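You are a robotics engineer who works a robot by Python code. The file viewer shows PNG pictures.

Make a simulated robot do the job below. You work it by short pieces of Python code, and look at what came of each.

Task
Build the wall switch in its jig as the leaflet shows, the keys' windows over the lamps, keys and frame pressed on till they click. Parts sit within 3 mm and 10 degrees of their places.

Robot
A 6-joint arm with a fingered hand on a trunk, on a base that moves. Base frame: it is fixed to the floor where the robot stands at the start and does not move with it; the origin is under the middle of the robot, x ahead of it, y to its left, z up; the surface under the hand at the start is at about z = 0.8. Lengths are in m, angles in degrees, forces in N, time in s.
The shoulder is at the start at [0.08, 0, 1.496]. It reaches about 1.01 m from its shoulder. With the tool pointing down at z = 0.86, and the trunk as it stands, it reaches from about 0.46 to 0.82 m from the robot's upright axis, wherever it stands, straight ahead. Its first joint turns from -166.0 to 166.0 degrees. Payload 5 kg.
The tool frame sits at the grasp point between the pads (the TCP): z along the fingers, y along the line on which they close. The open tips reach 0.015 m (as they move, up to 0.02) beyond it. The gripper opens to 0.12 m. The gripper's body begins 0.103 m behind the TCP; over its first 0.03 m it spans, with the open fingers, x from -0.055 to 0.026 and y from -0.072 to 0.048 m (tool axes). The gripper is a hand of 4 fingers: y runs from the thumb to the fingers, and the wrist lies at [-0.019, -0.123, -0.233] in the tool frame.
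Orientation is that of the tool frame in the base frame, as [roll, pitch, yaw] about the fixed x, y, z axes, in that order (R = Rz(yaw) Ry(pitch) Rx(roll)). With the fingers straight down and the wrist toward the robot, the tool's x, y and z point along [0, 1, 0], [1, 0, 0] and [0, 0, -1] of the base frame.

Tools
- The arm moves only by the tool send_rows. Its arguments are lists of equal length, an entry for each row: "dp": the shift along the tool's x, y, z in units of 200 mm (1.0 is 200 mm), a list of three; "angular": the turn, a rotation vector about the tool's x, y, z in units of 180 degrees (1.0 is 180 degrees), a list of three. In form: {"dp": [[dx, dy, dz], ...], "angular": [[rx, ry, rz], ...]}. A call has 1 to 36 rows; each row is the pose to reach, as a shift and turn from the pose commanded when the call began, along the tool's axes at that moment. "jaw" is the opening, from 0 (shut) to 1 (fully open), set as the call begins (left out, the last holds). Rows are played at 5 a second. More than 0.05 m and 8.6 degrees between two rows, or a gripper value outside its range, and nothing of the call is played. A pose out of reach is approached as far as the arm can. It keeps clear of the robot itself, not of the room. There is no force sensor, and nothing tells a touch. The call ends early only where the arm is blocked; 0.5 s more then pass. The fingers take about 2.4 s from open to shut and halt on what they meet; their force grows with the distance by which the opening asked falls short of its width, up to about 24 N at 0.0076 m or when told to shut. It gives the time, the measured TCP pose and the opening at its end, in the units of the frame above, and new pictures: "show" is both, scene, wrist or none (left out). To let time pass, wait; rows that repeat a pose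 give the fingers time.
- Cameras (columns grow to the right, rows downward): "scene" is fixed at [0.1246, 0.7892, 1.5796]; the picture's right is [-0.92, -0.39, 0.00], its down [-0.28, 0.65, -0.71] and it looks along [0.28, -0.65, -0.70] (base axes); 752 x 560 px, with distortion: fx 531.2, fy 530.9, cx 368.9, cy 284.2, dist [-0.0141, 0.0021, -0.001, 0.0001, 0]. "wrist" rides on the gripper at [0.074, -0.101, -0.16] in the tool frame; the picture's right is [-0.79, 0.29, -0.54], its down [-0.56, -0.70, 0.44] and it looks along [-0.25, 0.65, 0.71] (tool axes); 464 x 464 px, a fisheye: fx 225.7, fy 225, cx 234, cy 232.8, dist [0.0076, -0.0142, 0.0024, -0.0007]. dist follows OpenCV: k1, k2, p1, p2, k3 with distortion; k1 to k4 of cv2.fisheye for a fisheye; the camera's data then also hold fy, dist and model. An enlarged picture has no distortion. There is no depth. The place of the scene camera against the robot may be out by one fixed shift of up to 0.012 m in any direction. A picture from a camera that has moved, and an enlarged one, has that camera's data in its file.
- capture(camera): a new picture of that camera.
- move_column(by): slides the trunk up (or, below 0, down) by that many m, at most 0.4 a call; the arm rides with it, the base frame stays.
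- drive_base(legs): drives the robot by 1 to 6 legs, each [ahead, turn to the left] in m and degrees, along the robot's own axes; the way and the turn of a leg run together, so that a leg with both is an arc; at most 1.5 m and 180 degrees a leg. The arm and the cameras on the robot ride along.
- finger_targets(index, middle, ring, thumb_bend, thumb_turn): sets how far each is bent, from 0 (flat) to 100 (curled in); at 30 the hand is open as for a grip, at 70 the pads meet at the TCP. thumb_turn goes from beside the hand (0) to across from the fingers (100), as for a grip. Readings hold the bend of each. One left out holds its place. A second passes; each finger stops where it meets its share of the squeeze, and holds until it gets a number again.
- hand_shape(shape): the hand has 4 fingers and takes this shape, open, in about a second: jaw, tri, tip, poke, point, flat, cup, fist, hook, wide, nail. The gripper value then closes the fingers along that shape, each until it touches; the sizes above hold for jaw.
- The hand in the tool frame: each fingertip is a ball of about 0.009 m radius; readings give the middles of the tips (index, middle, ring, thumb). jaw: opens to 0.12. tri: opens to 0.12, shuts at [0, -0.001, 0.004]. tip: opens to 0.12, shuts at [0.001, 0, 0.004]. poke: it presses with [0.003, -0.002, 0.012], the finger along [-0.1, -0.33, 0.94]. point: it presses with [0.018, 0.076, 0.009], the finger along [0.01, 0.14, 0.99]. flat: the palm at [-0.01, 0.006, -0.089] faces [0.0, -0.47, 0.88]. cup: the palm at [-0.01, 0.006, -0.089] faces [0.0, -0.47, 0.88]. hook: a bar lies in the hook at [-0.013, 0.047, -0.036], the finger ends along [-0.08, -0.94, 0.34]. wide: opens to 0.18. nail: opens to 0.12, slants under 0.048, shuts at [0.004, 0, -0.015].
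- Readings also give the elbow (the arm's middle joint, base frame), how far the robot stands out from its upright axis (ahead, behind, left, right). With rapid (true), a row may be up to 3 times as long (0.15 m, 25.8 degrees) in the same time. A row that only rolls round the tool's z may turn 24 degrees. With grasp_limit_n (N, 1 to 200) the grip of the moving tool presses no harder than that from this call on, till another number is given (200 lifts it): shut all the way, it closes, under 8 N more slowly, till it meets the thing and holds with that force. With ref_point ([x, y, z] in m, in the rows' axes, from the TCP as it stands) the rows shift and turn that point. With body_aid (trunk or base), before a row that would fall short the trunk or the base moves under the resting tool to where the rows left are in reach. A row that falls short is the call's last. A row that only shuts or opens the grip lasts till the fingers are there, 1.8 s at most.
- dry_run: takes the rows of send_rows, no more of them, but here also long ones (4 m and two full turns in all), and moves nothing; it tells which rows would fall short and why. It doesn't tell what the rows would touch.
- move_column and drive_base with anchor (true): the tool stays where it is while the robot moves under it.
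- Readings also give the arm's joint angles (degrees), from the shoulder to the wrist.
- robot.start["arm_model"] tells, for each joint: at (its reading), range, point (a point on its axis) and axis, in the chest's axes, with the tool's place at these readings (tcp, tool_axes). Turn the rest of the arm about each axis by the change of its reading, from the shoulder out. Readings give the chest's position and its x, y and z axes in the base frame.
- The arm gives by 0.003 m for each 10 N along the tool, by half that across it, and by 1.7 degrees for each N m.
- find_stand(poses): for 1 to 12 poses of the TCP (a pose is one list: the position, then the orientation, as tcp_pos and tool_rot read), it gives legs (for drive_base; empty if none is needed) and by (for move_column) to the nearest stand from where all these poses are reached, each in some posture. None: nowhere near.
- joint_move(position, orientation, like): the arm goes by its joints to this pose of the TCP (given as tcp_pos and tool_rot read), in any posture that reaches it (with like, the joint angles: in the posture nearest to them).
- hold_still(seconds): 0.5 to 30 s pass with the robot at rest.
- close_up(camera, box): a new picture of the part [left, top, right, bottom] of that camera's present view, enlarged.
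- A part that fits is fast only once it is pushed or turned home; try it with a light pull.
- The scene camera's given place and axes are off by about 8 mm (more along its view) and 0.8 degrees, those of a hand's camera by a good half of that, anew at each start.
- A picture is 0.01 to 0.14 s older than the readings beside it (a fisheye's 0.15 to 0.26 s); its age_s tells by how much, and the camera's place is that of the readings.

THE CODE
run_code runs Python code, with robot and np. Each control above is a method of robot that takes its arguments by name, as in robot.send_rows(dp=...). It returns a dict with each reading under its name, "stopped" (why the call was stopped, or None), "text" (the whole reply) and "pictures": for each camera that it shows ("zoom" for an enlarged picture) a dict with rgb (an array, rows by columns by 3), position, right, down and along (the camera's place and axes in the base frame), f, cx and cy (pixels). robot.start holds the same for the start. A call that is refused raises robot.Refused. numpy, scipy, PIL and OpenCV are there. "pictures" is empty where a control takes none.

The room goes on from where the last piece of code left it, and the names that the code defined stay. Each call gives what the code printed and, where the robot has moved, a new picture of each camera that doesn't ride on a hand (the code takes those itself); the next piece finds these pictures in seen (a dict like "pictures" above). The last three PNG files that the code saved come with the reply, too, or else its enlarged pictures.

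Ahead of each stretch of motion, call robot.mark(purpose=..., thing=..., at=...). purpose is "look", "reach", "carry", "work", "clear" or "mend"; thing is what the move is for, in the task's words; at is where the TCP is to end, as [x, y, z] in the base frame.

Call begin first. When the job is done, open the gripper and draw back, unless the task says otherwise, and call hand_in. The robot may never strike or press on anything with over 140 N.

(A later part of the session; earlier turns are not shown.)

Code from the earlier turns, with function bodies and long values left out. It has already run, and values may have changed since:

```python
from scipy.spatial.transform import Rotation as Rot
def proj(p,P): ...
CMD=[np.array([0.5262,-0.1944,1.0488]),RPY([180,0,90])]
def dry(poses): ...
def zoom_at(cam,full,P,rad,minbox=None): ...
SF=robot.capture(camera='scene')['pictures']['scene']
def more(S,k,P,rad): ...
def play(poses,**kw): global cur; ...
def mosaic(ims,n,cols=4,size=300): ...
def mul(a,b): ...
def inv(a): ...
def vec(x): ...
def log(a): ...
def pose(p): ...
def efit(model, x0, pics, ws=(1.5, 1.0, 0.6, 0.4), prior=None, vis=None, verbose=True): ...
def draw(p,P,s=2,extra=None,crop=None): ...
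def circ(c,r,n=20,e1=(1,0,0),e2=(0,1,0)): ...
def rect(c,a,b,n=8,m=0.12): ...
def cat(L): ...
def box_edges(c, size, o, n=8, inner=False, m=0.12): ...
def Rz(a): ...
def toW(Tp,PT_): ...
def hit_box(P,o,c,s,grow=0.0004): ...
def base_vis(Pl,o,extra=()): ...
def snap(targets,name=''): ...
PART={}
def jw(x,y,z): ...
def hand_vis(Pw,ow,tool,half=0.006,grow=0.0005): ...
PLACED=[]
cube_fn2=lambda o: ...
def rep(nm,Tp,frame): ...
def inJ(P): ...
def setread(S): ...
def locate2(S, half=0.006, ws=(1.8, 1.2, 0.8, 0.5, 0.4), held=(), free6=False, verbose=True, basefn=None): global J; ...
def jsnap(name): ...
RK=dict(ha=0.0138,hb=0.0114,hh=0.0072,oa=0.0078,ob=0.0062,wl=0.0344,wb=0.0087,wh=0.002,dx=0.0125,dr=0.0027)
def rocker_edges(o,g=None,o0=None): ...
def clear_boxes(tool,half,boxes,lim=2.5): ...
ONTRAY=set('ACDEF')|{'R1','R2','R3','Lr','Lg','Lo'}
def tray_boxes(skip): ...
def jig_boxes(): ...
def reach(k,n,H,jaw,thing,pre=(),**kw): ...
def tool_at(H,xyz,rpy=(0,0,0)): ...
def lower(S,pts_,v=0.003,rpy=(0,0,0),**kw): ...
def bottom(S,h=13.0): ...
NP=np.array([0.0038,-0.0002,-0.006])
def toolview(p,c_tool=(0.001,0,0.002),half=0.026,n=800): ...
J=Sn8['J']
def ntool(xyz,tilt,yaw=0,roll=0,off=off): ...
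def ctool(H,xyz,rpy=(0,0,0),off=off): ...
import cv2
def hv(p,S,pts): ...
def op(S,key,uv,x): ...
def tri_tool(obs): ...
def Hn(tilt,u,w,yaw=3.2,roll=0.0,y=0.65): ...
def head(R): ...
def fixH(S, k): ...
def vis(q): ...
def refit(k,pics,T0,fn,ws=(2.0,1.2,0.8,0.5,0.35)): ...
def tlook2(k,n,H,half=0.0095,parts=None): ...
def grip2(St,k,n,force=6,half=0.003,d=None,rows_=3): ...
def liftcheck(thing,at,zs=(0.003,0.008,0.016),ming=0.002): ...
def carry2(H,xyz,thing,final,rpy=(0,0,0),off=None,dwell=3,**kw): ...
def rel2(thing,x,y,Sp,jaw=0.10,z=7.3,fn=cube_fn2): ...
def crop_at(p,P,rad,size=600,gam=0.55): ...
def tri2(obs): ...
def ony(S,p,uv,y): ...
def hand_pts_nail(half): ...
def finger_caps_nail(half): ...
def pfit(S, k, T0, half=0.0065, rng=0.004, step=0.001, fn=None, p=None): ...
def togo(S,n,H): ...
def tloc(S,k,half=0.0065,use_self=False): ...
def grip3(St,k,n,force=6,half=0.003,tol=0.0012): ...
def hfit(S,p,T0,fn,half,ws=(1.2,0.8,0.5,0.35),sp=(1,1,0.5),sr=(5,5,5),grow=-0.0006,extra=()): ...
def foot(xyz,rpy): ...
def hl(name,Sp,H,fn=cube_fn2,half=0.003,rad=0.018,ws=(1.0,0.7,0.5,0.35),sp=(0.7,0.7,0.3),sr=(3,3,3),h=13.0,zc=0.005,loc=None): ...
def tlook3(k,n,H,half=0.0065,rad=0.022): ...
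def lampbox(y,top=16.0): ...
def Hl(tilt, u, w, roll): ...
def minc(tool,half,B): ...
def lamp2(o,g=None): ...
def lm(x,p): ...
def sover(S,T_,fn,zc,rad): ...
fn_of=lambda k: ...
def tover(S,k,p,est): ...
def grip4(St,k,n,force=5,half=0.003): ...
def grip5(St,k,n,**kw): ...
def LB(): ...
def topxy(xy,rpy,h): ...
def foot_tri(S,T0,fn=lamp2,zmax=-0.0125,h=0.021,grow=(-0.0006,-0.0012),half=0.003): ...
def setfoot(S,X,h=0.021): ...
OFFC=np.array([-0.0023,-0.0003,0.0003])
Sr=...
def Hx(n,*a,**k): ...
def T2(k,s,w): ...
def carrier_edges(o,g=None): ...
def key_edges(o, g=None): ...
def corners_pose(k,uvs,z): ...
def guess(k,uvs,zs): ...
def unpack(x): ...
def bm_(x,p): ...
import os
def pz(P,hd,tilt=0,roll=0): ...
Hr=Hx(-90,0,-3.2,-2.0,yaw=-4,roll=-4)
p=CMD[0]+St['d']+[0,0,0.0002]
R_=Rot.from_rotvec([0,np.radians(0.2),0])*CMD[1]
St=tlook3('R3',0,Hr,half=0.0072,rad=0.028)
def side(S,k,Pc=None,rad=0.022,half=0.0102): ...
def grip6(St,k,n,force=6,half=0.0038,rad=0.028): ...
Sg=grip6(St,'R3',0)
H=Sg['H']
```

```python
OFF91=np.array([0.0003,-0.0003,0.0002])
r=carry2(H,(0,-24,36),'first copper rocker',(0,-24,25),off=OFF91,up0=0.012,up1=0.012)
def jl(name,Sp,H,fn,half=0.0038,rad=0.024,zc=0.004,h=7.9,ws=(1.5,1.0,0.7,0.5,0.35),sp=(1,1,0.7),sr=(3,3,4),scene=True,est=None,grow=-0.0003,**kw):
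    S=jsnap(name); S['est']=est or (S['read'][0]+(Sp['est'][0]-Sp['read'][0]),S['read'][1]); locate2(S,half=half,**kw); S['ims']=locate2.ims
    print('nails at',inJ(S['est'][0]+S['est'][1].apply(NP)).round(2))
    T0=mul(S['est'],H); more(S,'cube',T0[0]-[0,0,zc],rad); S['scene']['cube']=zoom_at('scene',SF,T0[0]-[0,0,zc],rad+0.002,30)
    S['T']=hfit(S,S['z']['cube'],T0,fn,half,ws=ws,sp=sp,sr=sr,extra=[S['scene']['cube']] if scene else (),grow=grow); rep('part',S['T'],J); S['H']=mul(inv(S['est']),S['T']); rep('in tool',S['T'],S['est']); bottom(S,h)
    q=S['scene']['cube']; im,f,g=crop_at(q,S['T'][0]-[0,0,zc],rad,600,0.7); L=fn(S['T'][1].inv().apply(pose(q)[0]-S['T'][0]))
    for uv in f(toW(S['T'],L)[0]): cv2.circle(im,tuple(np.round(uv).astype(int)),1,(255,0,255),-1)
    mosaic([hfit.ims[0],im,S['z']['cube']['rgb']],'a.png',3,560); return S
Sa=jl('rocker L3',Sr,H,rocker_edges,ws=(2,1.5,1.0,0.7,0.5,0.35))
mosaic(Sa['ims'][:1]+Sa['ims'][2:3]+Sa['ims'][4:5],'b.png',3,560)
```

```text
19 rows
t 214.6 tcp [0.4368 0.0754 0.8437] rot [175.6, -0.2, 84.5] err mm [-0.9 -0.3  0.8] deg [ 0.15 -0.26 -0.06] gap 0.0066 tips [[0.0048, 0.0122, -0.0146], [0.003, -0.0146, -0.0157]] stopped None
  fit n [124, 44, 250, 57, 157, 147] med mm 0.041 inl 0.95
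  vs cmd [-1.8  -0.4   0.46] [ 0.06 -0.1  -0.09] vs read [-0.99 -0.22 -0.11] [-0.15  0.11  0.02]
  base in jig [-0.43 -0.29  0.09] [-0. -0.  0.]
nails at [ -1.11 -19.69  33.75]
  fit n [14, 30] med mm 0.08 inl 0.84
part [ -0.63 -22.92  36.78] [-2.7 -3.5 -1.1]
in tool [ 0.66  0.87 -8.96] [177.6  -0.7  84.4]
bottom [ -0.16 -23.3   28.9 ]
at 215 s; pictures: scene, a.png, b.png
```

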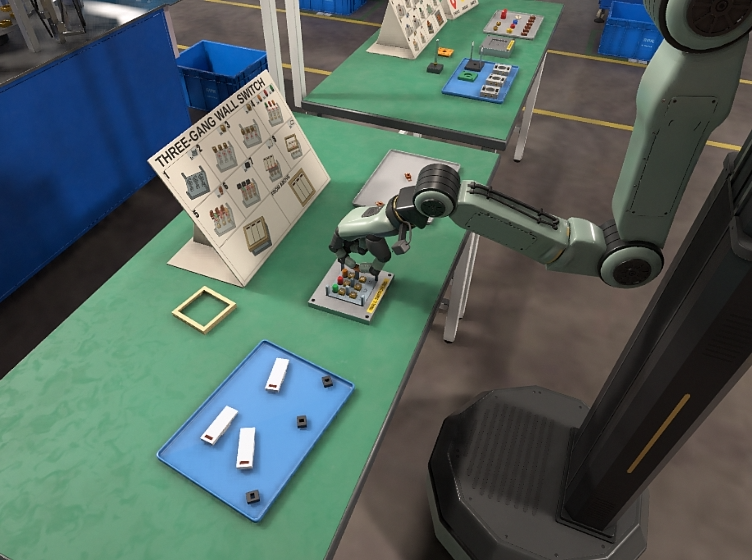

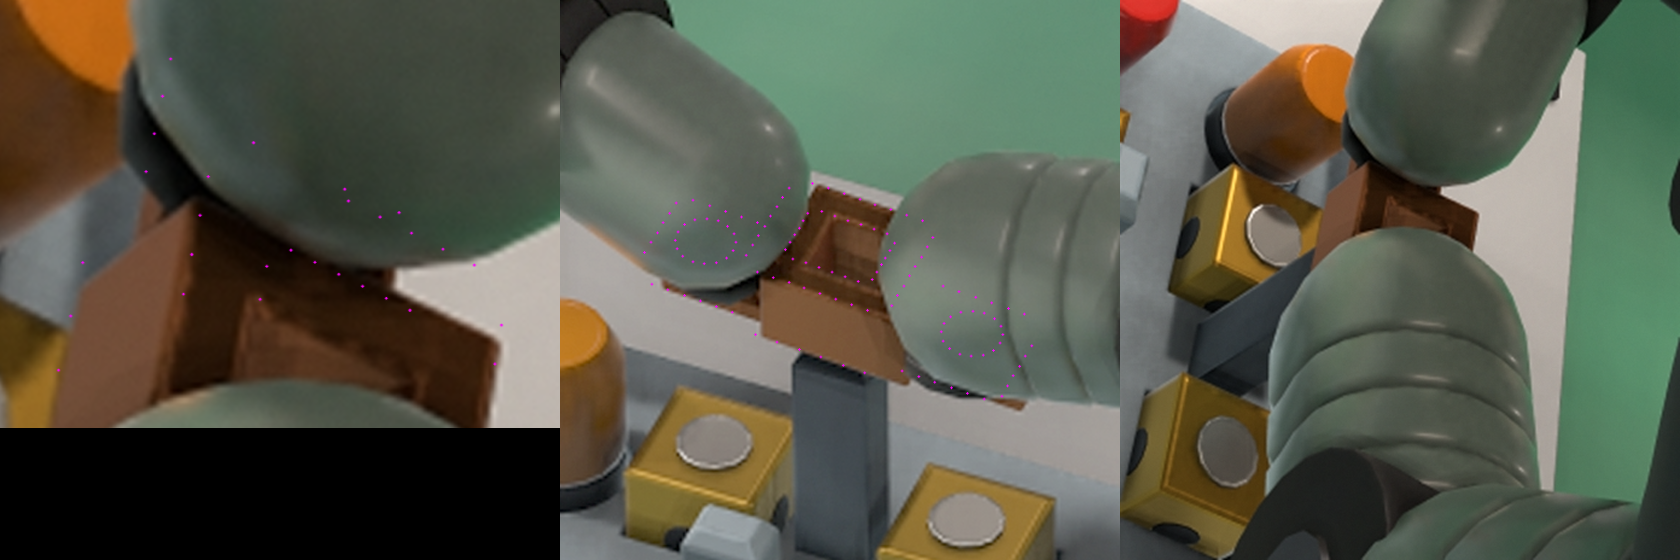

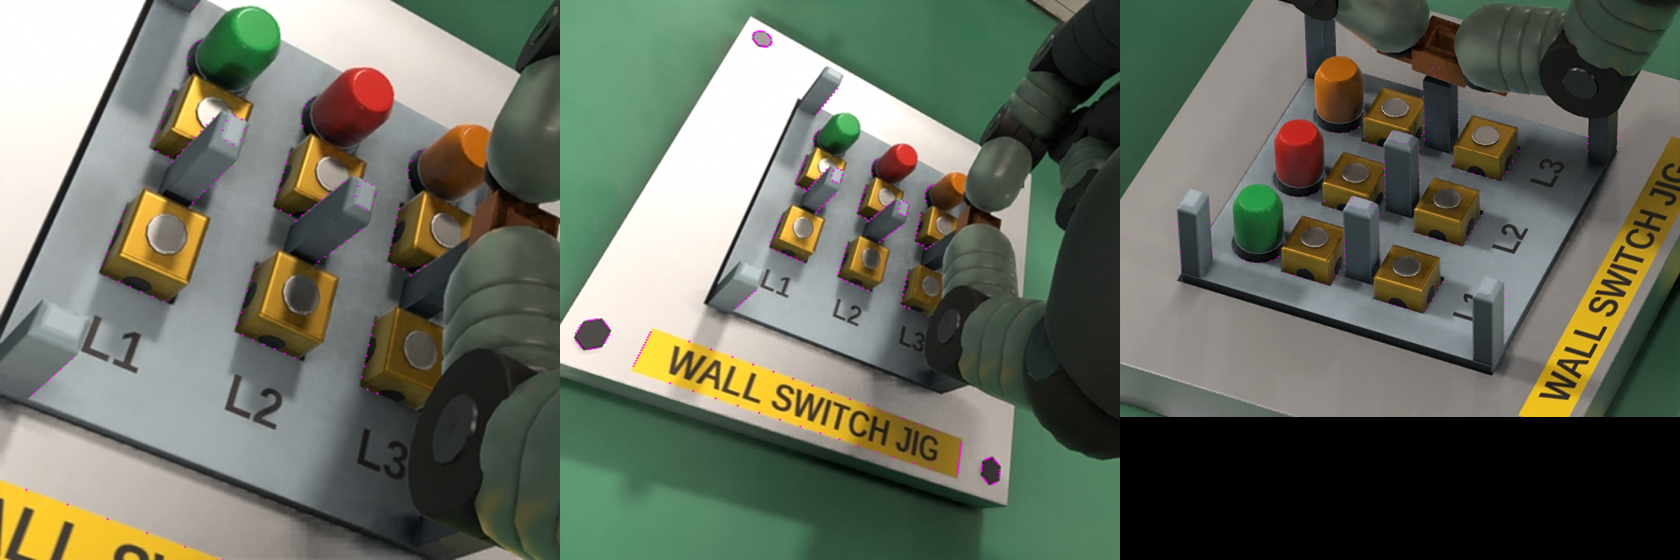

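```python
def rocker2(o):
    g=RK; hub=(np.zeros(3),np.array([g['ha'],g['hb'],g['hh']])); wing=(np.array([0,0,-g['hh']+g['wh']]),np.array([g['wl'],g['wb'],g['wh']]))
    A=box_edges(*hub,o,12,inner=True,m=0.08); B=box_edges(*wing,o,24,inner=False,m=0.02); C=rect([0,0,0],g['oa'],g['ob'],6)
    D=cat([circ([s*g['dx'],0,wing[0][2]+0.0003],g['dr'],16) for s in(1,-1)])
    oa=~hit_box(A[0],np.array(o),*wing,-0.0001); B=cat([B,D]); ob=~hit_box(B[0],np.array(o),*hub,0.0002)&(np.abs(B[0][:,0])>g['ha']/2+0.0003)
    return cat([(A[0][oa],A[1][oa]),(B[0][ob],B[1][ob]),C])
def gscore(p,Pw,Tg):
    if 'gx' not in p:
        g=cv2.GaussianBlur(p['rgb'].astype(np.float32)**0.7,(0,0),1.3); p['gx']=cv2.Sobel(g,cv2.CV_32F,1,0); p['gy']=cv2.Sobel(g,cv2.CV_32F,0,1)
    uv=proj(p,Pw); t=proj(p,Pw+Tg*1e-4)-uv; t/=np.linalg.norm(t,axis=1,keepdims=True)+1e-12; Hh,Ww=p['rgb'].shape[:2]
    u=np.clip(np.round(uv[:,0]).astype(int),0,Ww-1); v=np.clip(np.round(uv[:,1]).astype(int),0,Hh-1)
    gn=np.linalg.norm(p['gx'][v,u]*t[:,1:2]-p['gy'][v,u]*t[:,0:1],axis=1); gt=np.linalg.norm(p['gx'][v,u]*t[:,0:1]+p['gy'][v,u]*t[:,1:2],axis=1)
    return np.sqrt(np.clip(gn-gt,0,None)).mean()
def hfit2(S,pics,T0,fn,half,sp=(0.7,0.7,0.5),sr=(3,3,3),grow=-0.0003,N=1500,ws=(0.6,0.45,0.35),seed=0):
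    rng=np.random.default_rng(seed); sig=np.r_[np.array(sp)/1000,np.radians(sr)]
    def Ls(T_):
        C=[]
        for q in pics:
            o=pose(q)[0]; L=fn(T_[1].inv().apply(o-T_[0])); Pw=toW(T_,L)[0]; ok=hand_vis(Pw,o,S['est'],half,grow)
            if np.linalg.norm(T_[0][:2]-J[0][:2])<0.07: ok&=base_vis(J[1].inv().apply(Pw-J[0]),J[1].inv().apply(o-J[0]),PLACED)&(Pw[:,2]>J[0][2]+0.0005)
            uv=proj(q,Pw); ok&=(uv>3).all(1)&(uv[:,0]<q['rgb'].shape[1]-3)&(uv[:,1]<q['rgb'].shape[0]-3)
            C.append((L[0][ok],L[1][ok]))
        return C
    C=Ls(T0)
    def sc(x):
        T_=mul(T0,vec(x)); return sum(gscore(q,*toW(T_,L)) for q,L in zip(pics,C) if len(L[0])>3)-0.015*np.sum((x/sig)**2)
    mu=np.zeros(6); sd=sig*1.3
    for it in range(6):
        X=mu+sd*rng.standard_normal((N//6,6)); X[0]=mu; s=np.array([sc(x) for x in X]); E=X[np.argsort(-s)[:18]]; mu=E.mean(0); sd=E.std(0)*1.1+sig*0.03
    T1=mul(T0,vec(mu)); C=dict(zip(map(id,pics),Ls(T1))); use=[q for q in pics if len(C[id(q)][0])>3]
    m=lambda x,q:toW(mul(T1,vec(x)),C[id(q)])
    x=efit(m,np.zeros(6),use,ws=ws,prior=lambda x:log(mul(inv(T0),mul(T1,vec(x))))/sig); Tp=mul(T1,vec(x))
    hfit2.ims=[draw(q,m(x,q)[0],3,crop=50) for q in use]; return Tp
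S=Sa; T0=mul(S['est'],H); rep('prior',T0,J)
for seed in(0,1):
    Tp=hfit2(S,[S['z']['cube'],S['scene']['cube']],T0,rocker2,0.0038,seed=seed); rep('fit',Tp,J)
mosaic(hfit2.ims,'a.png',2,700)
```

```text
prior [ -2.04 -24.22  36.07] [ 0.1 -0.1 -0.1]
  fit n [38, 90] med mm 0.08 inl 0.84
fit [ -2.71 -23.14  36.28] [-2.6 -4.  -1. ]
  fit n [41, 86] med mm 0.077 inl 0.88
fit [ -2.68 -23.17  36.27] [-2.8 -3.7 -1. ]
at 215 s; pictures: a.png
```

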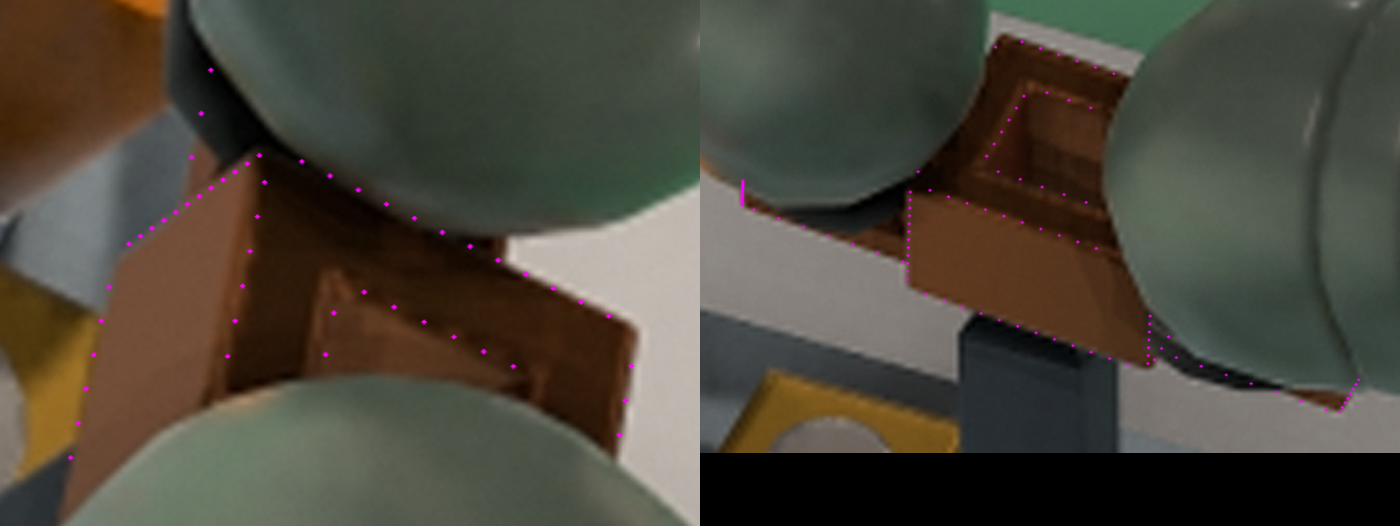

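```python
Sa['T']=Tp; Sa['H']=H=mul(inv(Sa['est']),Tp)
def jl2(name,Sp,H,fn,half=0.0038,rad=0.024,zc=0.004,h=7.9,sp=(0.7,0.7,0.5),sr=(3,3,3),T0=None,**kw):
    S=jsnap(name); S['est']=(S['read'][0]+(Sp['est'][0]-Sp['read'][0]),S['read'][1]); locate2(S,half=half,**kw); S['ims']=locate2.ims
    print('nails at',inJ(S['est'][0]+S['est'][1].apply(NP)).round(2))
    T0=T0 or mul(S['est'],H); more(S,'cube',T0[0]-[0,0,zc],rad); S['scene']['cube']=zoom_at('scene',SF,T0[0]-[0,0,zc],rad+0.002,30)
    S['T']=hfit2(S,[S['z']['cube'],S['scene']['cube']],T0,fn,half,sp=sp,sr=sr); rep('part',S['T'],J); S['H']=mul(inv(S['est']),S['T']); rep('in tool',S['T'],S['est']); bottom(S,h)
    mosaic(hfit2.ims+[S['scene']['cube']['rgb']],'a.png',3,560); return S
rpy=(-0.5,-1,0)
print(clear_boxes(tool_at(H,(0,-24,26),rpy),0.0068,jig_boxes(),4))
r=lower(Sa,[(0,-24,34.5),(0,-24,33),(0,-24,26)],v=0.0035,rpy=rpy,dwell=2)
Sb=jl2('rocker L3 on',Sa,H,rocker2)
```

```text
{'post2': (2.6, 'tnail'), 'post4': (3.3, 'idisc')}
t 216.0 tcp [0.4385 0.0751 0.8325] rot [179.0, -1.9, 85.4] err mm [-1.5 -0.2 -0.1] deg [-0.12  0.21 -0.21] gap 0.0067 tips [[0.0048, 0.0122, -0.0146], [0.0029, -0.0147, -0.0167]] stopped None
  fit n [119, 44, 243, 57, 146, 141] med mm 0.045 inl 0.94
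  vs cmd [-1.23 -0.7   1.19] [-0.19  0.16 -0.18] vs read [-0.45 -0.29  0.42] [-0.15 -0.01  0.05]
  base in jig [-0.07 -0.36  0.01] [ 0. -0.  0.]
nails at [  1.61 -20.6   24.35]
  fit n [44, 109] med mm 0.051 inl 0.86
part [  0.36 -24.19  26.65] [ 0.4 -0.2 -0.6]
in tool [ 0.17 -1.04 -8.43] [178.7  -1.   84.8]
bottom [  0.39 -24.13  18.75]
at 216 s; pictures: scene, a.png
```

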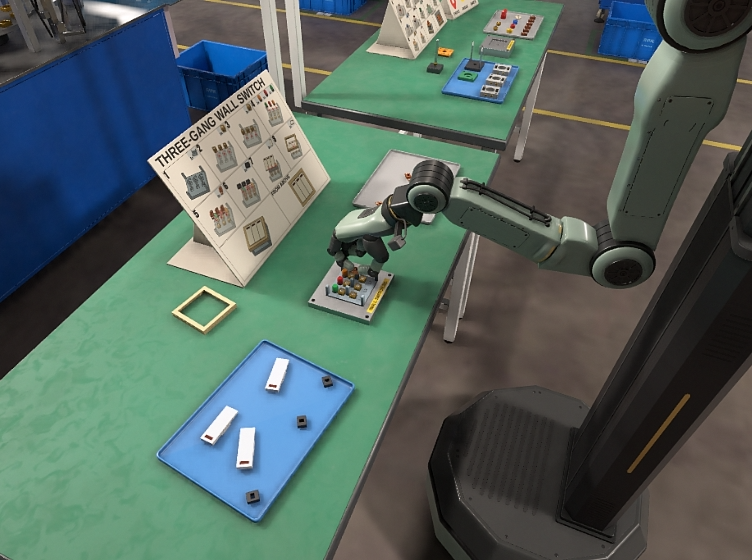

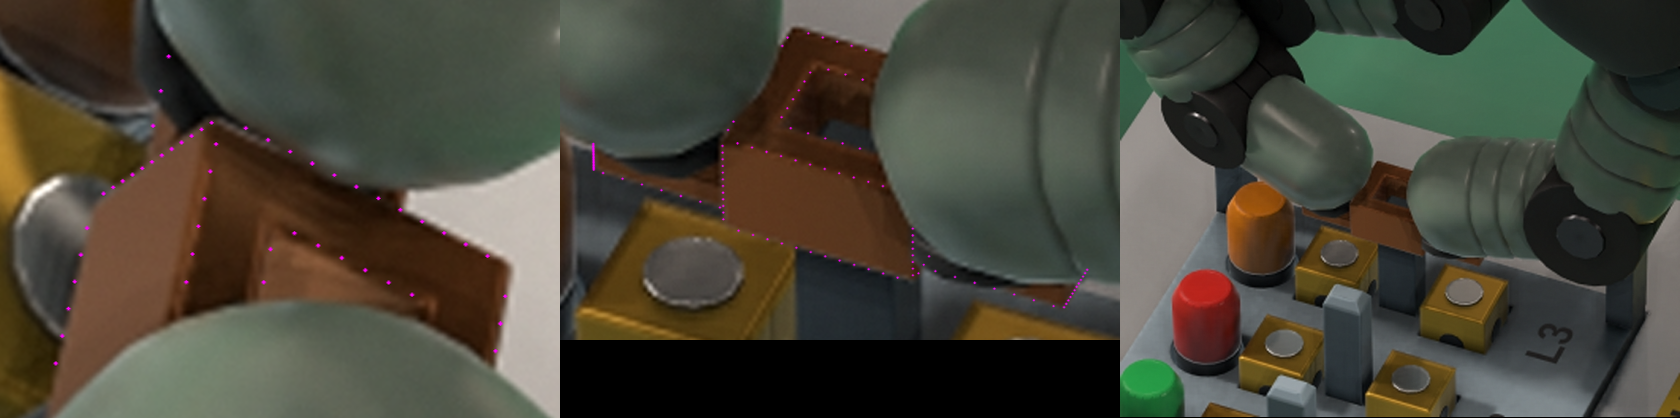

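```python
H=Sb['H']; tl=(Sb['est'][0]+[0,0,-0.005],Sb['est'][1]); c=clear_boxes(tl,0.0068,jig_boxes(),4); print(c,clear_boxes(tl,0.009,jig_boxes(),4))
if all(v[0]>0.8 for v in c.values()):
    r=play([(CMD[0]+[0,0,z],CMD[1]) for z in(-0.003,-0.005)])
    robot.mark(purpose='clear',thing='first copper rocker',at=(CMD[0]+[0,0,0.03]).round(4).tolist())
    r=play([(CMD[0],CMD[1])],jaw=0.115)
    Sr=jl2('rocker L3 rel',Sb,None,rocker2,half=0.0065,T0=(jw(0,-24,15.5),J[1]),sp=(0.5,0.5,1.0))
```

```text
{'post2': (1.6, 'thb'), 'post4': (0.4, 'idisc'), 'placed8': (3.4, 'inail'), 'post6': (3.0, 'tdisc')} {'post4': (-0.6, 'idisc'), 'post2': (3.5, 'thb'), 'placed8': (2.5, 'inail'), 'post6': (2.9, 'tdisc')}
at 216 s; pictures: none, as the robot has not moved
```

```python
robot.mark(purpose='clear',thing='first copper rocker',at=(CMD[0]+[0,0,0.03]).round(4).tolist())
r=play([(CMD[0],CMD[1])],jaw=0.115)
Sr=jl2('rocker L3 rel',Sb,None,rocker2,half=0.0065,T0=(jw(0,-24,15.5),J[1]),sp=(0.5,0.5,1.0))
```

```text
t 217.2 tcp [0.4387 0.075  0.8325] rot [179.0, -1.9, 85.4] err mm [-1.3 -0.3 -0.1] deg [-0.12  0.21 -0.21] gap 0.0139 tips [[0.0051, 0.0174, -0.0144], [0.0032, -0.017, -0.0164]] stopped None
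  fit n [113, 45, 244, 54, 138, 142] med mm 0.037 inl 0.96
  vs cmd [-1.1  -0.75  0.96] [-0.21  0.13 -0.21] vs read [-0.57 -0.19  0.19] [-0.17 -0.05  0.02]
  base in jig [ 0.2  -0.37  0.01] [-0. -0.  0.]
nails at [  1.48 -20.64  24.12]
  fit n [123, 194] med mm 0.095 inl 0.83
part [ -0.23 -24.29  15.47] [ 1.  -0.8  4.3]
in tool [-0.28 -1.69  2.49] [179.4  -0.6  79.9]
bottom [ -0.13 -24.14   7.57]
at 217 s; pictures: scene, a.png
```

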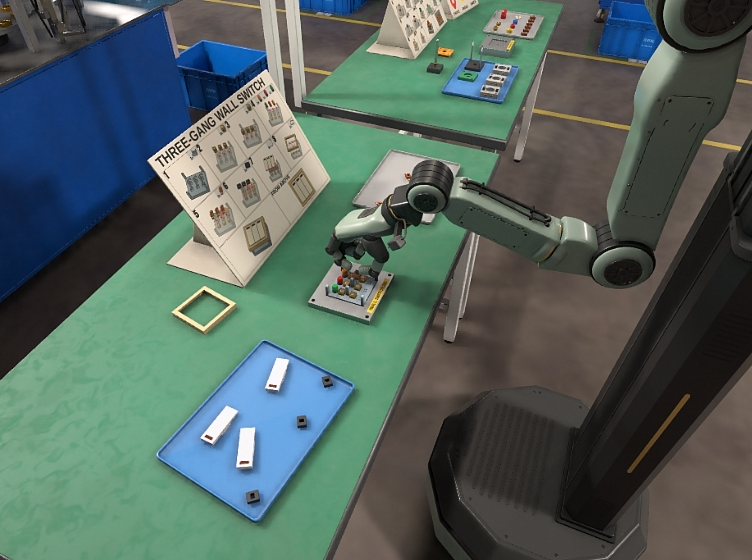

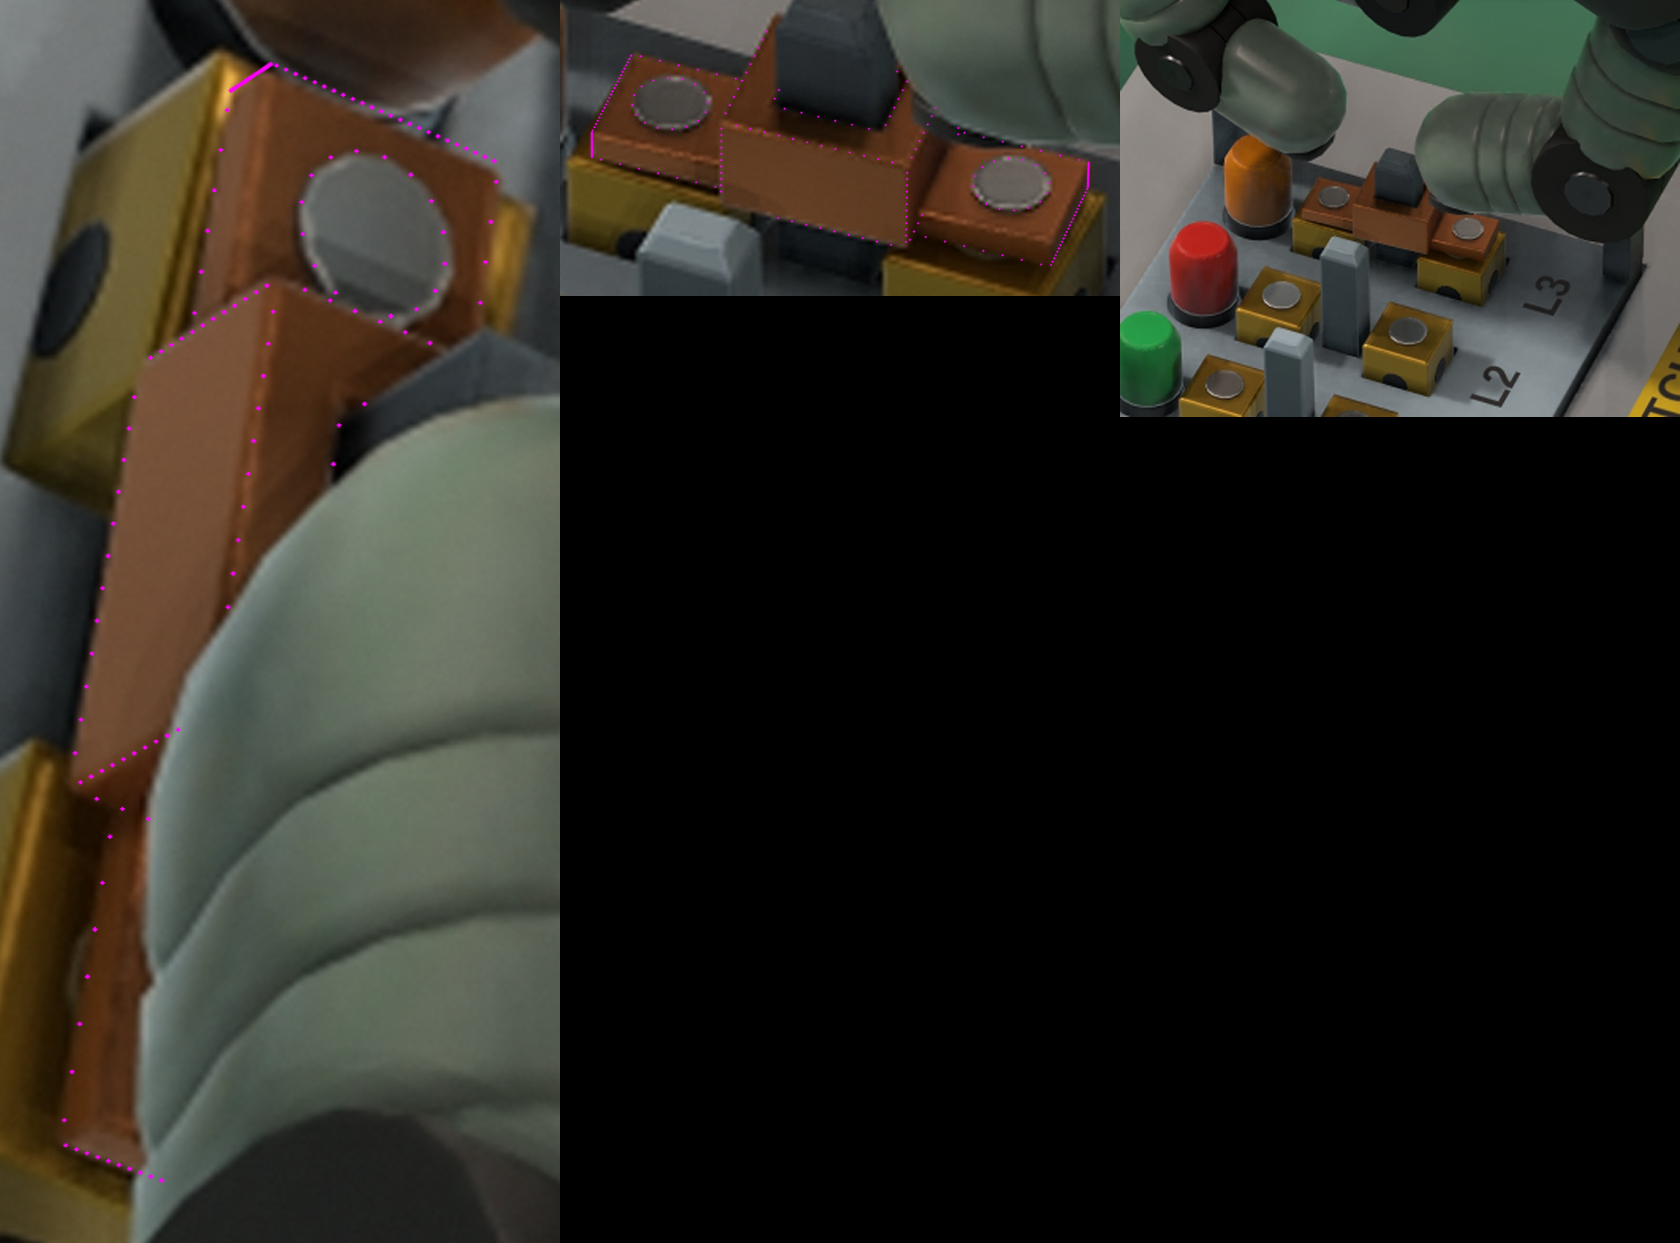

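```python
def addrocker(y):
    PLACED.append((np.array([0,y,15.6])/1000,np.array([13.6,11.6,8])/1000)); PLACED.append((np.array([0,y,10.4])/1000,np.array([33.6,9,2.8])/1000))
addrocker(-24)
fn_of=lambda k: cube_fn2 if k in list('ABCDEF') else {'R':rocker2,'L':lamp2,'C':carrier_edges,'K':key_edges}[k[0]]
Hr=Hx(-90,0,-2.9,-2.1,yaw=-4,roll=-4.5); OFFT=np.array([0.0008,-0.0002,0.0002])
r=reach('R2',0,Hr,0.125,'second copper rocker',up0=0.012,up1=0.02,v0=0.008)
St=tlook3('R2',0,Hr,half=0.0072,rad=0.028)
mosaic([pfit.im,side(St,'R2')],'a.png',2,650)
```

```text
20 rows
t 221.3 tcp [ 0.4735 -0.3322  0.803 ] rot [175.5, 0.1, 34.1] err mm [-0.  -0.  -0.3] deg [-0.06  0.08 -0.09] gap 0.0148 tips [[0.0051, 0.0174, -0.0144], [0.0032, -0.0176, -0.0158]] stopped None
read-cmd [ 1.06  0.28 -0.31]
  fit n [63, 255] med mm 0.088 inl 0.72
  est [ 0.4757 -0.3325  0.8032] vs cmd [ 2.15 -0.33 -0.04] [ 0.55  0.2  -0.08] vs est0 [ 1.37 -0.38  0.17]
  fit n [80] med mm 0.06 inl 0.81
part moved [-0.01  0.01  0.  ] -0.1
to go mm [-1.36  0.14  0.24] deg [-0.55 -0.2  -0.01] nails in part [ 1.66  3.86 -2.32]
at 221 s; pictures: scene, a.png
```

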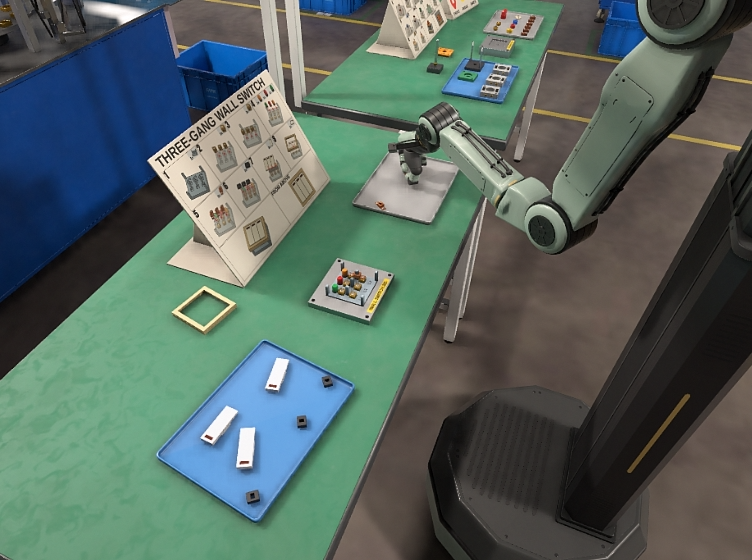

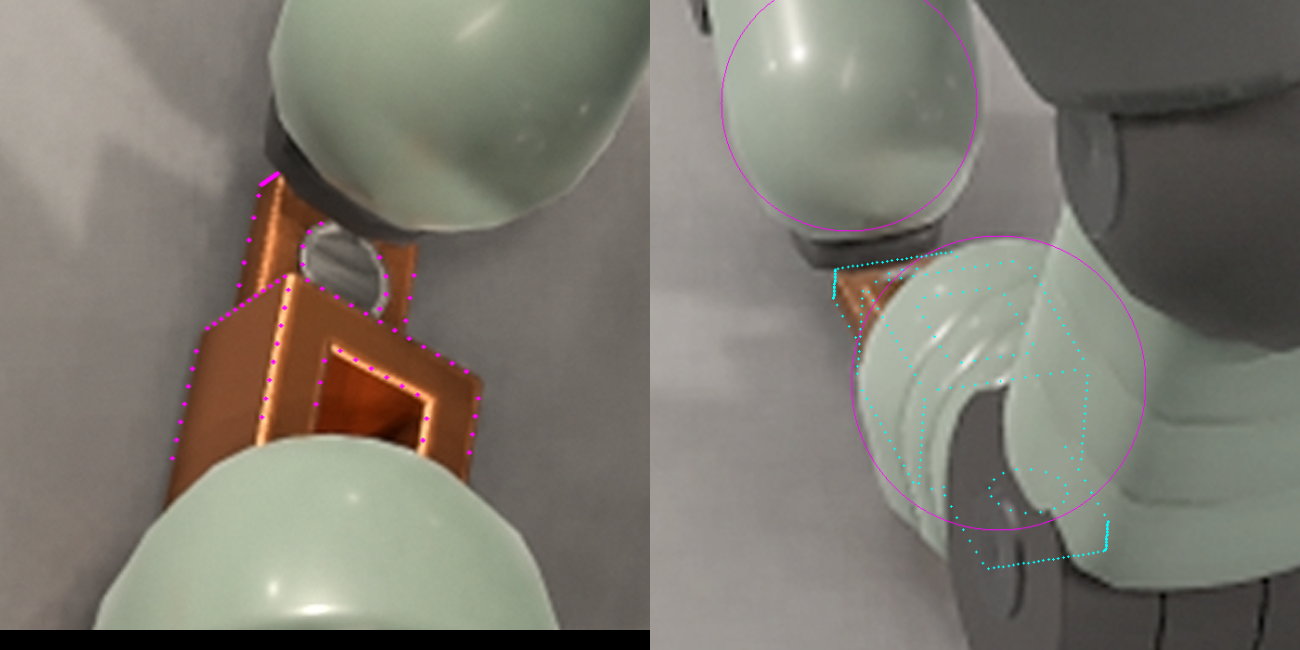

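```python
St['d']=np.array([-0.0013,0.0001,0.0])
Sg=grip6(St,'R2',0); H=Sg['H']; os.replace('a.png','g.png')
OFF91=np.array([-0.0014,-0.0005,0.0007])
if liftcheck('second copper rocker',tool_at(H,(0,0,25))[0]-OFF91):
    r=carry2(H,(0,0,35),'second copper rocker',(0,0,25),off=OFF91,up0=0.012,up1=0.012)
    Sa=jl2('rocker L2',Sr,H,rocker2)
```

```text
t 222.4 tcp [ 0.4722 -0.3315  0.8037] rot [175.5, 0.1, 34.1] err mm [-0.   0.6  0.4] deg [-0.06  0.08 -0.09] gap 0.0075 tips [[0.0051, 0.0116, -0.0137], [0.003, -0.0157, -0.0163]] stopped None
[74.0, 95.0, 97.0, 48.0, 100.0]
  fit n [31] med mm 0.081 inl 0.85
part moved [0.04 0.16 0.  ] -1.2
in tool [ 0.99 -0.72 -8.37] [-179.9   -3.9   87.2]
nails in part [ 0.82  2.78 -2.32]
t 223.4 tcp [ 0.4734 -0.3321  0.8187] rot [175.5, 0.1, 34.1] err mm [ 1.2 -0.  -0.6] deg [-0.06  0.08 -0.09] gap 0.0068 tips [[0.0051, 0.0116, -0.0137], [0.003, -0.0143, -0.0157]] stopped None
21 rows
t 227.7 tcp [0.4394 0.0987 0.842 ] rot [176.3, -0.2, 88.2] err mm [-0.2  0.4  0.5] deg [ 0.07  0.21 -0.2 ] gap 0.0069 tips [[0.0051, 0.0116, -0.0137], [0.0034, -0.0151, -0.0155]] stopped None
  fit n [94, 20, 246, 59, 114, 115] med mm 0.045 inl 0.94
  vs cmd [-0.83  0.33  0.94] [-0.04  0.2  -0.17] vs read [-0.75 -0.29 -0.22] [-0.2   0.01  0.01]
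  base in jig [ 0.15 -0.31  0.19] [ 0. -0.  0.]
nails at [ 1.49  3.54 32.73]
  fit n [54, 105] med mm 0.082 inl 0.84
part [ 0.01  1.02 35.47] [ 1.4 -0.   1. ]
in tool [ 1.2  -1.36 -8.82] [-178.5   -3.7   86. ]
bottom [ 0.01  1.21 27.57]
at 228 s; pictures: scene, g.png, a.png
```

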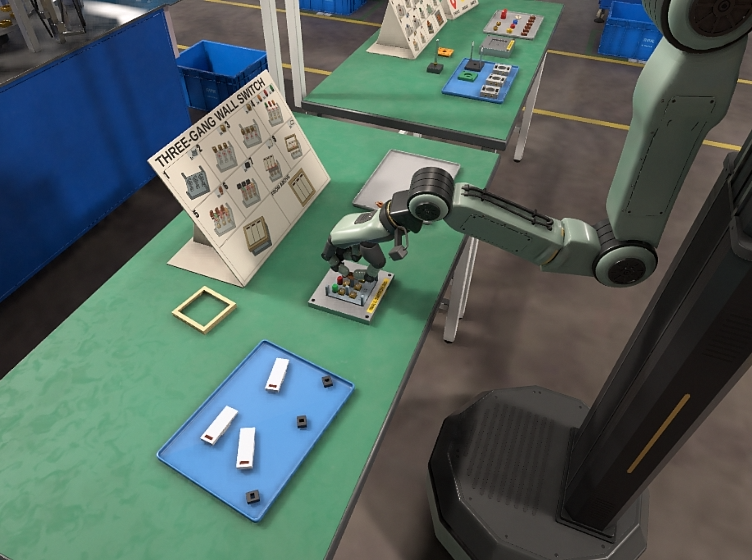

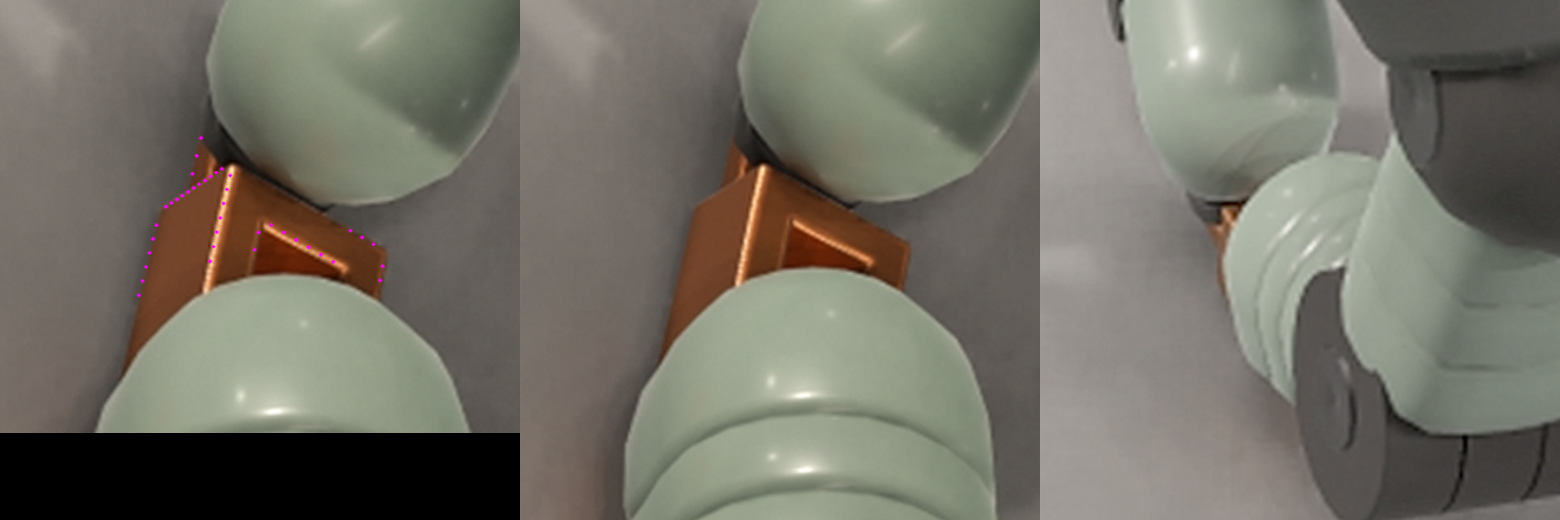

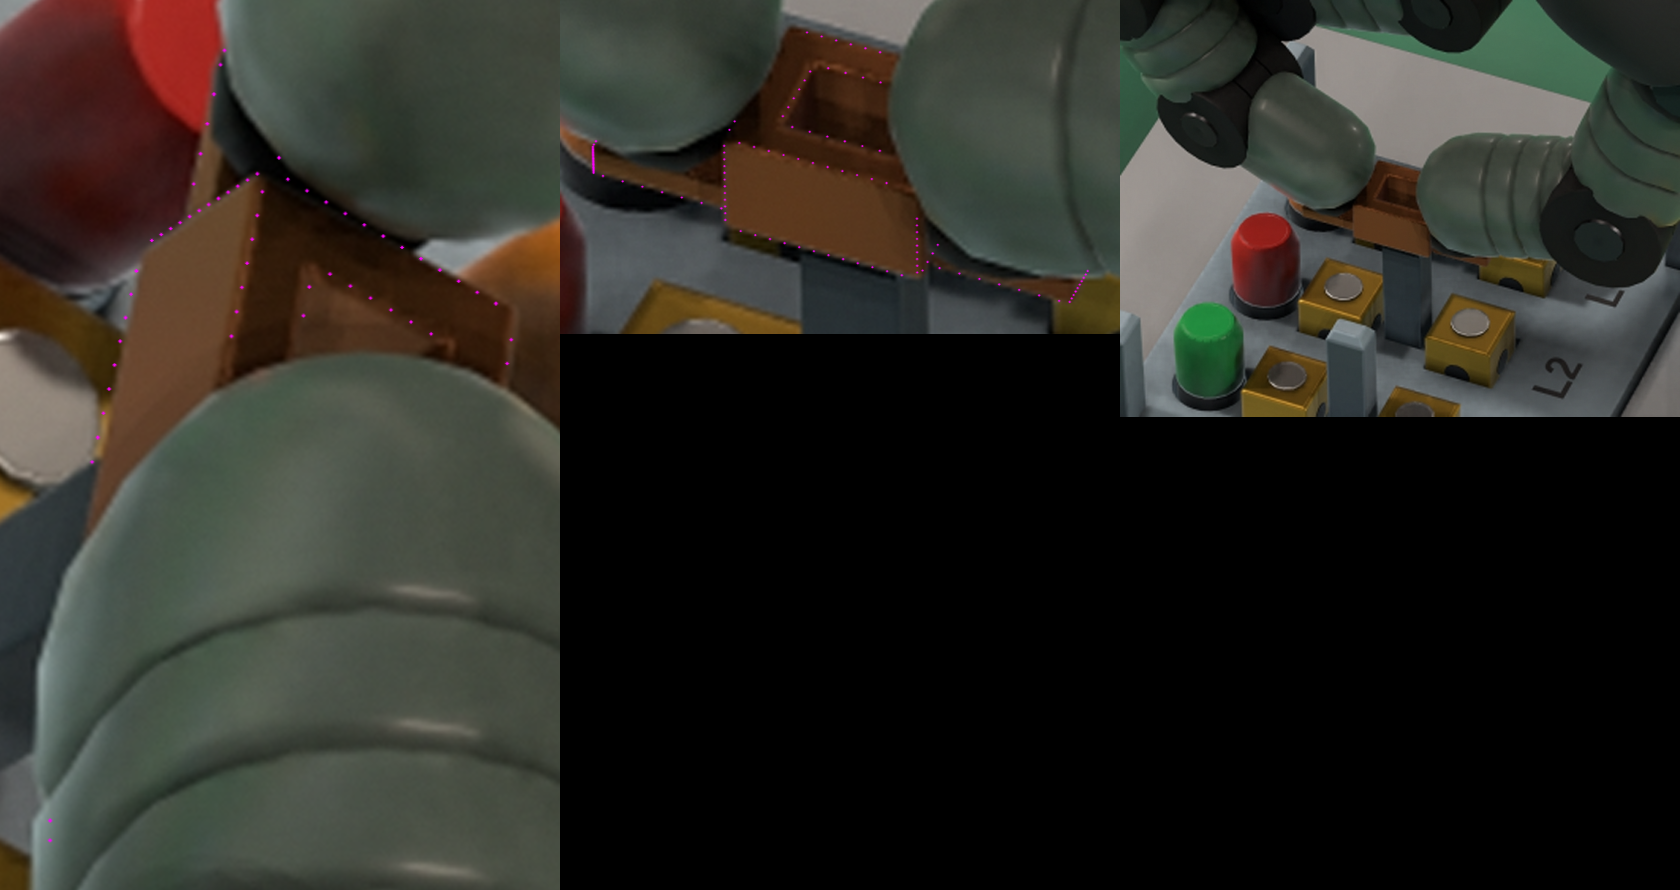

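```python
H=Sa['H']; rpy=(0.8,0,0)
c=clear_boxes(tool_at(H,(0,0,22.5),rpy),0.0068,jig_boxes(),4); print(c,clear_boxes(tool_at(H,(0,0,22.5),rpy),0.009,jig_boxes(),4))
if all(v[0]>0.8 for v in c.values()):
    r=lower(Sa,[(0,-0.1,33.3),(0,-0.1,29.5),(0,-0.1,22.5)],v=[0.004,0.004,0.004],rpy=rpy,dwell=2)
    Sb=jl2('rocker L2 on',Sa,H,rocker2)
```

```text
{'post1': (1.9, 'thb')} {'post1': (3.7, 'thb'), 'placed6': (3.8, 'inail')}
t 229.0 tcp [0.4395 0.097  0.8301] rot [176.3, 0.2, 87.3] err mm [-0.1 -0.   1.5] deg [ 0.25  0.21 -0.11] gap 0.0069 tips [[0.0051, 0.0116, -0.0137], [0.0034, -0.0151, -0.0155]] stopped None
  fit n [89, 14, 222, 57, 103, 104] med mm 0.045 inl 0.93
  vs cmd [-0.97 -0.3   0.95] [ 0.1   0.08 -0.14] vs read [-1.63 -0.39 -0.81] [-0.17 -0.02  0.01]
  base in jig [ 0.26 -0.32  0.19] [ 0.  -0.   0.1]
nails at [ 1.23  1.75 19.76]
  fit n [50, 96] med mm 0.076 inl 0.87
part [-0.04 -0.25 22.13] [ 1.5 -2.2 -2.3]
in tool [ 1.7  -1.18 -8.42] [-178.    -1.6   88.4]
bottom [ 0.27 -0.05 14.23]
at 229 s; pictures: scene, a.png
```

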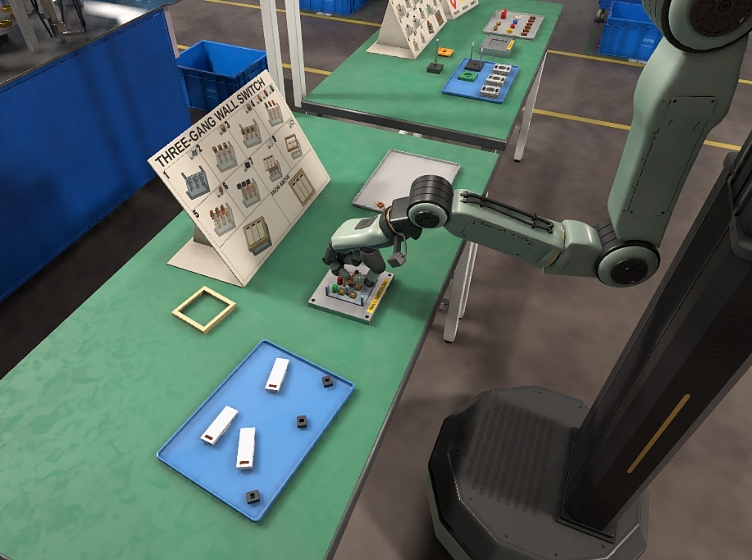

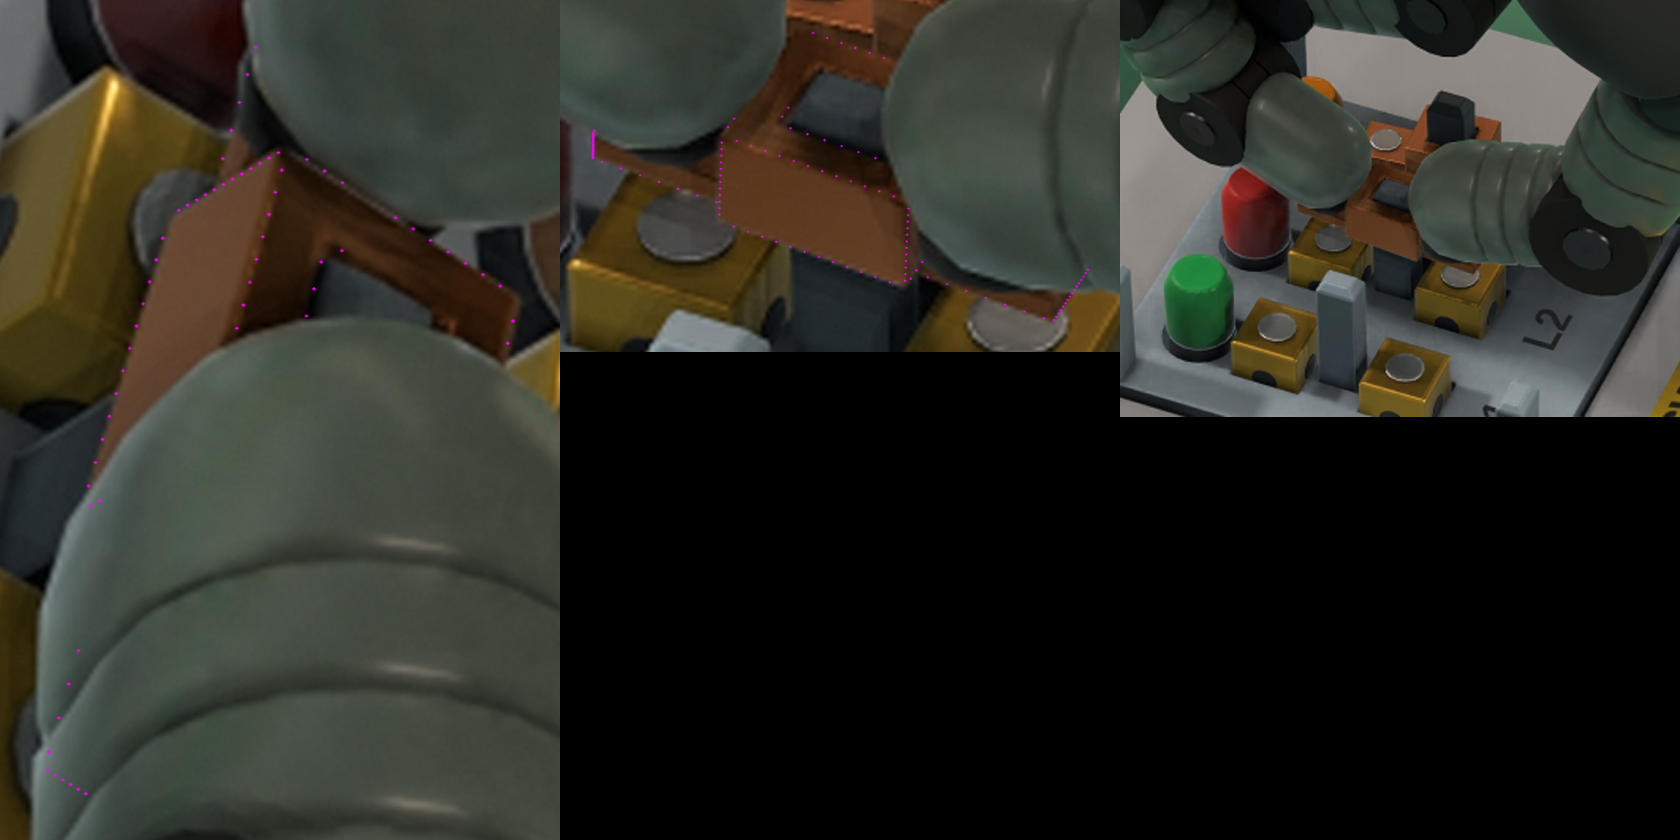

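```python
robot.mark(purpose='clear',thing='second copper rocker',at=(CMD[0]+[0,0,0.03]).round(4).tolist())
r=play([(CMD[0],CMD[1])],jaw=0.115)
Sr=jl2('rocker L2 rel',Sb,None,rocker2,half=0.0065,T0=(jw(0,0,15.5),J[1]),sp=(0.5,0.5,1.0),sr=(2,2,4))
addrocker(0)
B=tray_boxes('R1'); B['wings']=(PART['R1'],(0,0,-0.0051),(0.0336,0.0085,0.003))
for tilt,roll,u in((5,-3,-2.5),(10,-3,-2.5),(10,-1,-2),(15,-1,-2)):
    H_=Hx(-90,tilt,u,-1.7,yaw=-4,roll=roll); tool=mul(PART['R1'],inv(H_)); print('x',tilt,roll,u,[clear_boxes(tool,h,B,3) for h in(0.0068,0.0092)])
for tilt,roll,yaw in((5,-8,-8),(8,-7,-6),(10,-6,-5)):
    H_=Hn(tilt,-2.8,-1.9,yaw=yaw,roll=roll); tool=mul(PART['R1'],inv(H_)); print('y',tilt,roll,yaw,[clear_boxes(tool,h,B,3) for h in(0.0058,0.0085)],clear_boxes(tool_at(H_,(0,24,27.5)),0.008,jig_boxes(),3),dry([tool_at(H_,(0,24,60))]).split('\n')[0][:40])
```

```text
t 230.3 tcp [0.4396 0.0969 0.8303] rot [176.1, 0.1, 87.3] err mm [-0.  -0.1  1.7] deg [ 0.34  0.01 -0.11] gap 0.0143 tips [[0.0059, 0.0165, -0.014], [0.0027, -0.0178, -0.0177]] stopped None
  fit n [90, 17, 230, 54, 110, 109] med mm 0.037 inl 0.93
  vs cmd [-0.77 -0.37  1.1 ] [ 0.09  0.05 -0.16] vs read [-1.56 -0.38 -0.87] [-0.24  0.06  0.  ]
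  base in jig [ 0.29 -0.36  0.04] [-0. -0.  0.]
nails at [ 1.4   1.71 20.06]
  fit n [136, 180] med mm 0.055 inl 0.9
part [ 0.04  0.05 15.42] [ 2.4 -0.4 -1. ]
in tool [ 2.07 -1.75 -1.45] [-177.1   -3.5   87.1]
bottom [0.1  0.38 7.53]
x 5 -3 -2.5 [{'wings': (1.4, 'inail'), 'rimy+': (1.4, 'tnail')}, {'rimy+': (-0.1, 'tnail'), 'wings': (1.5, 'inail')}]
x 10 -3 -2.5 [{'wings': (1.1, 'inail'), 'rimy+': (1.5, 'tnail')}, {'rimy+': (0.0, 'tnail'), 'wings': (1.2, 'tnail')}]
x 10 -1 -2 [{'wings': (0.8, 'inail'), 'rimy+': (2.2, 'tnail')}, {'wings': (0.9, 'inail'), 'rimy+': (0.9, 'tnail')}]
x 15 -1 -2 [{'wings': (0.5, 'inail'), 'rimy+': (2.4, 'tnail')}, {'wings': (0.5, 'inail'), 'rimy+': (1.2, 'tnail')}]
y 5 -8 -8 [{'rimy+': (1.3, 'inail'), 'wings': (2.1, 'tnail')}, {'rimy+': (1.2, 'inail'), 'floor': (2.8, 'tnail')}] {'post1': (0.3, 'tnail')} every row is in reach
y 8 -7 -6 [{'rimy+': (1.3, 'inail'), 'wings': (1.9, 'tnail')}, {'rimy+': (1.2, 'inail'), 'floor': (2.9, 'tnail')}] {'post1': (0.4, 'tnail')} every row is in reach
y 10 -6 -5 [{'rimy+': (1.2, 'inail'), 'wings': (1.9, 'tnail')}, {'rimy+': (0.9, 'inail'), 'floor': (3.0, 'tnail')}] {'post1': (0.6, 'tnail')} every row is in reach
at 230 s; pictures: scene, a.png
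```

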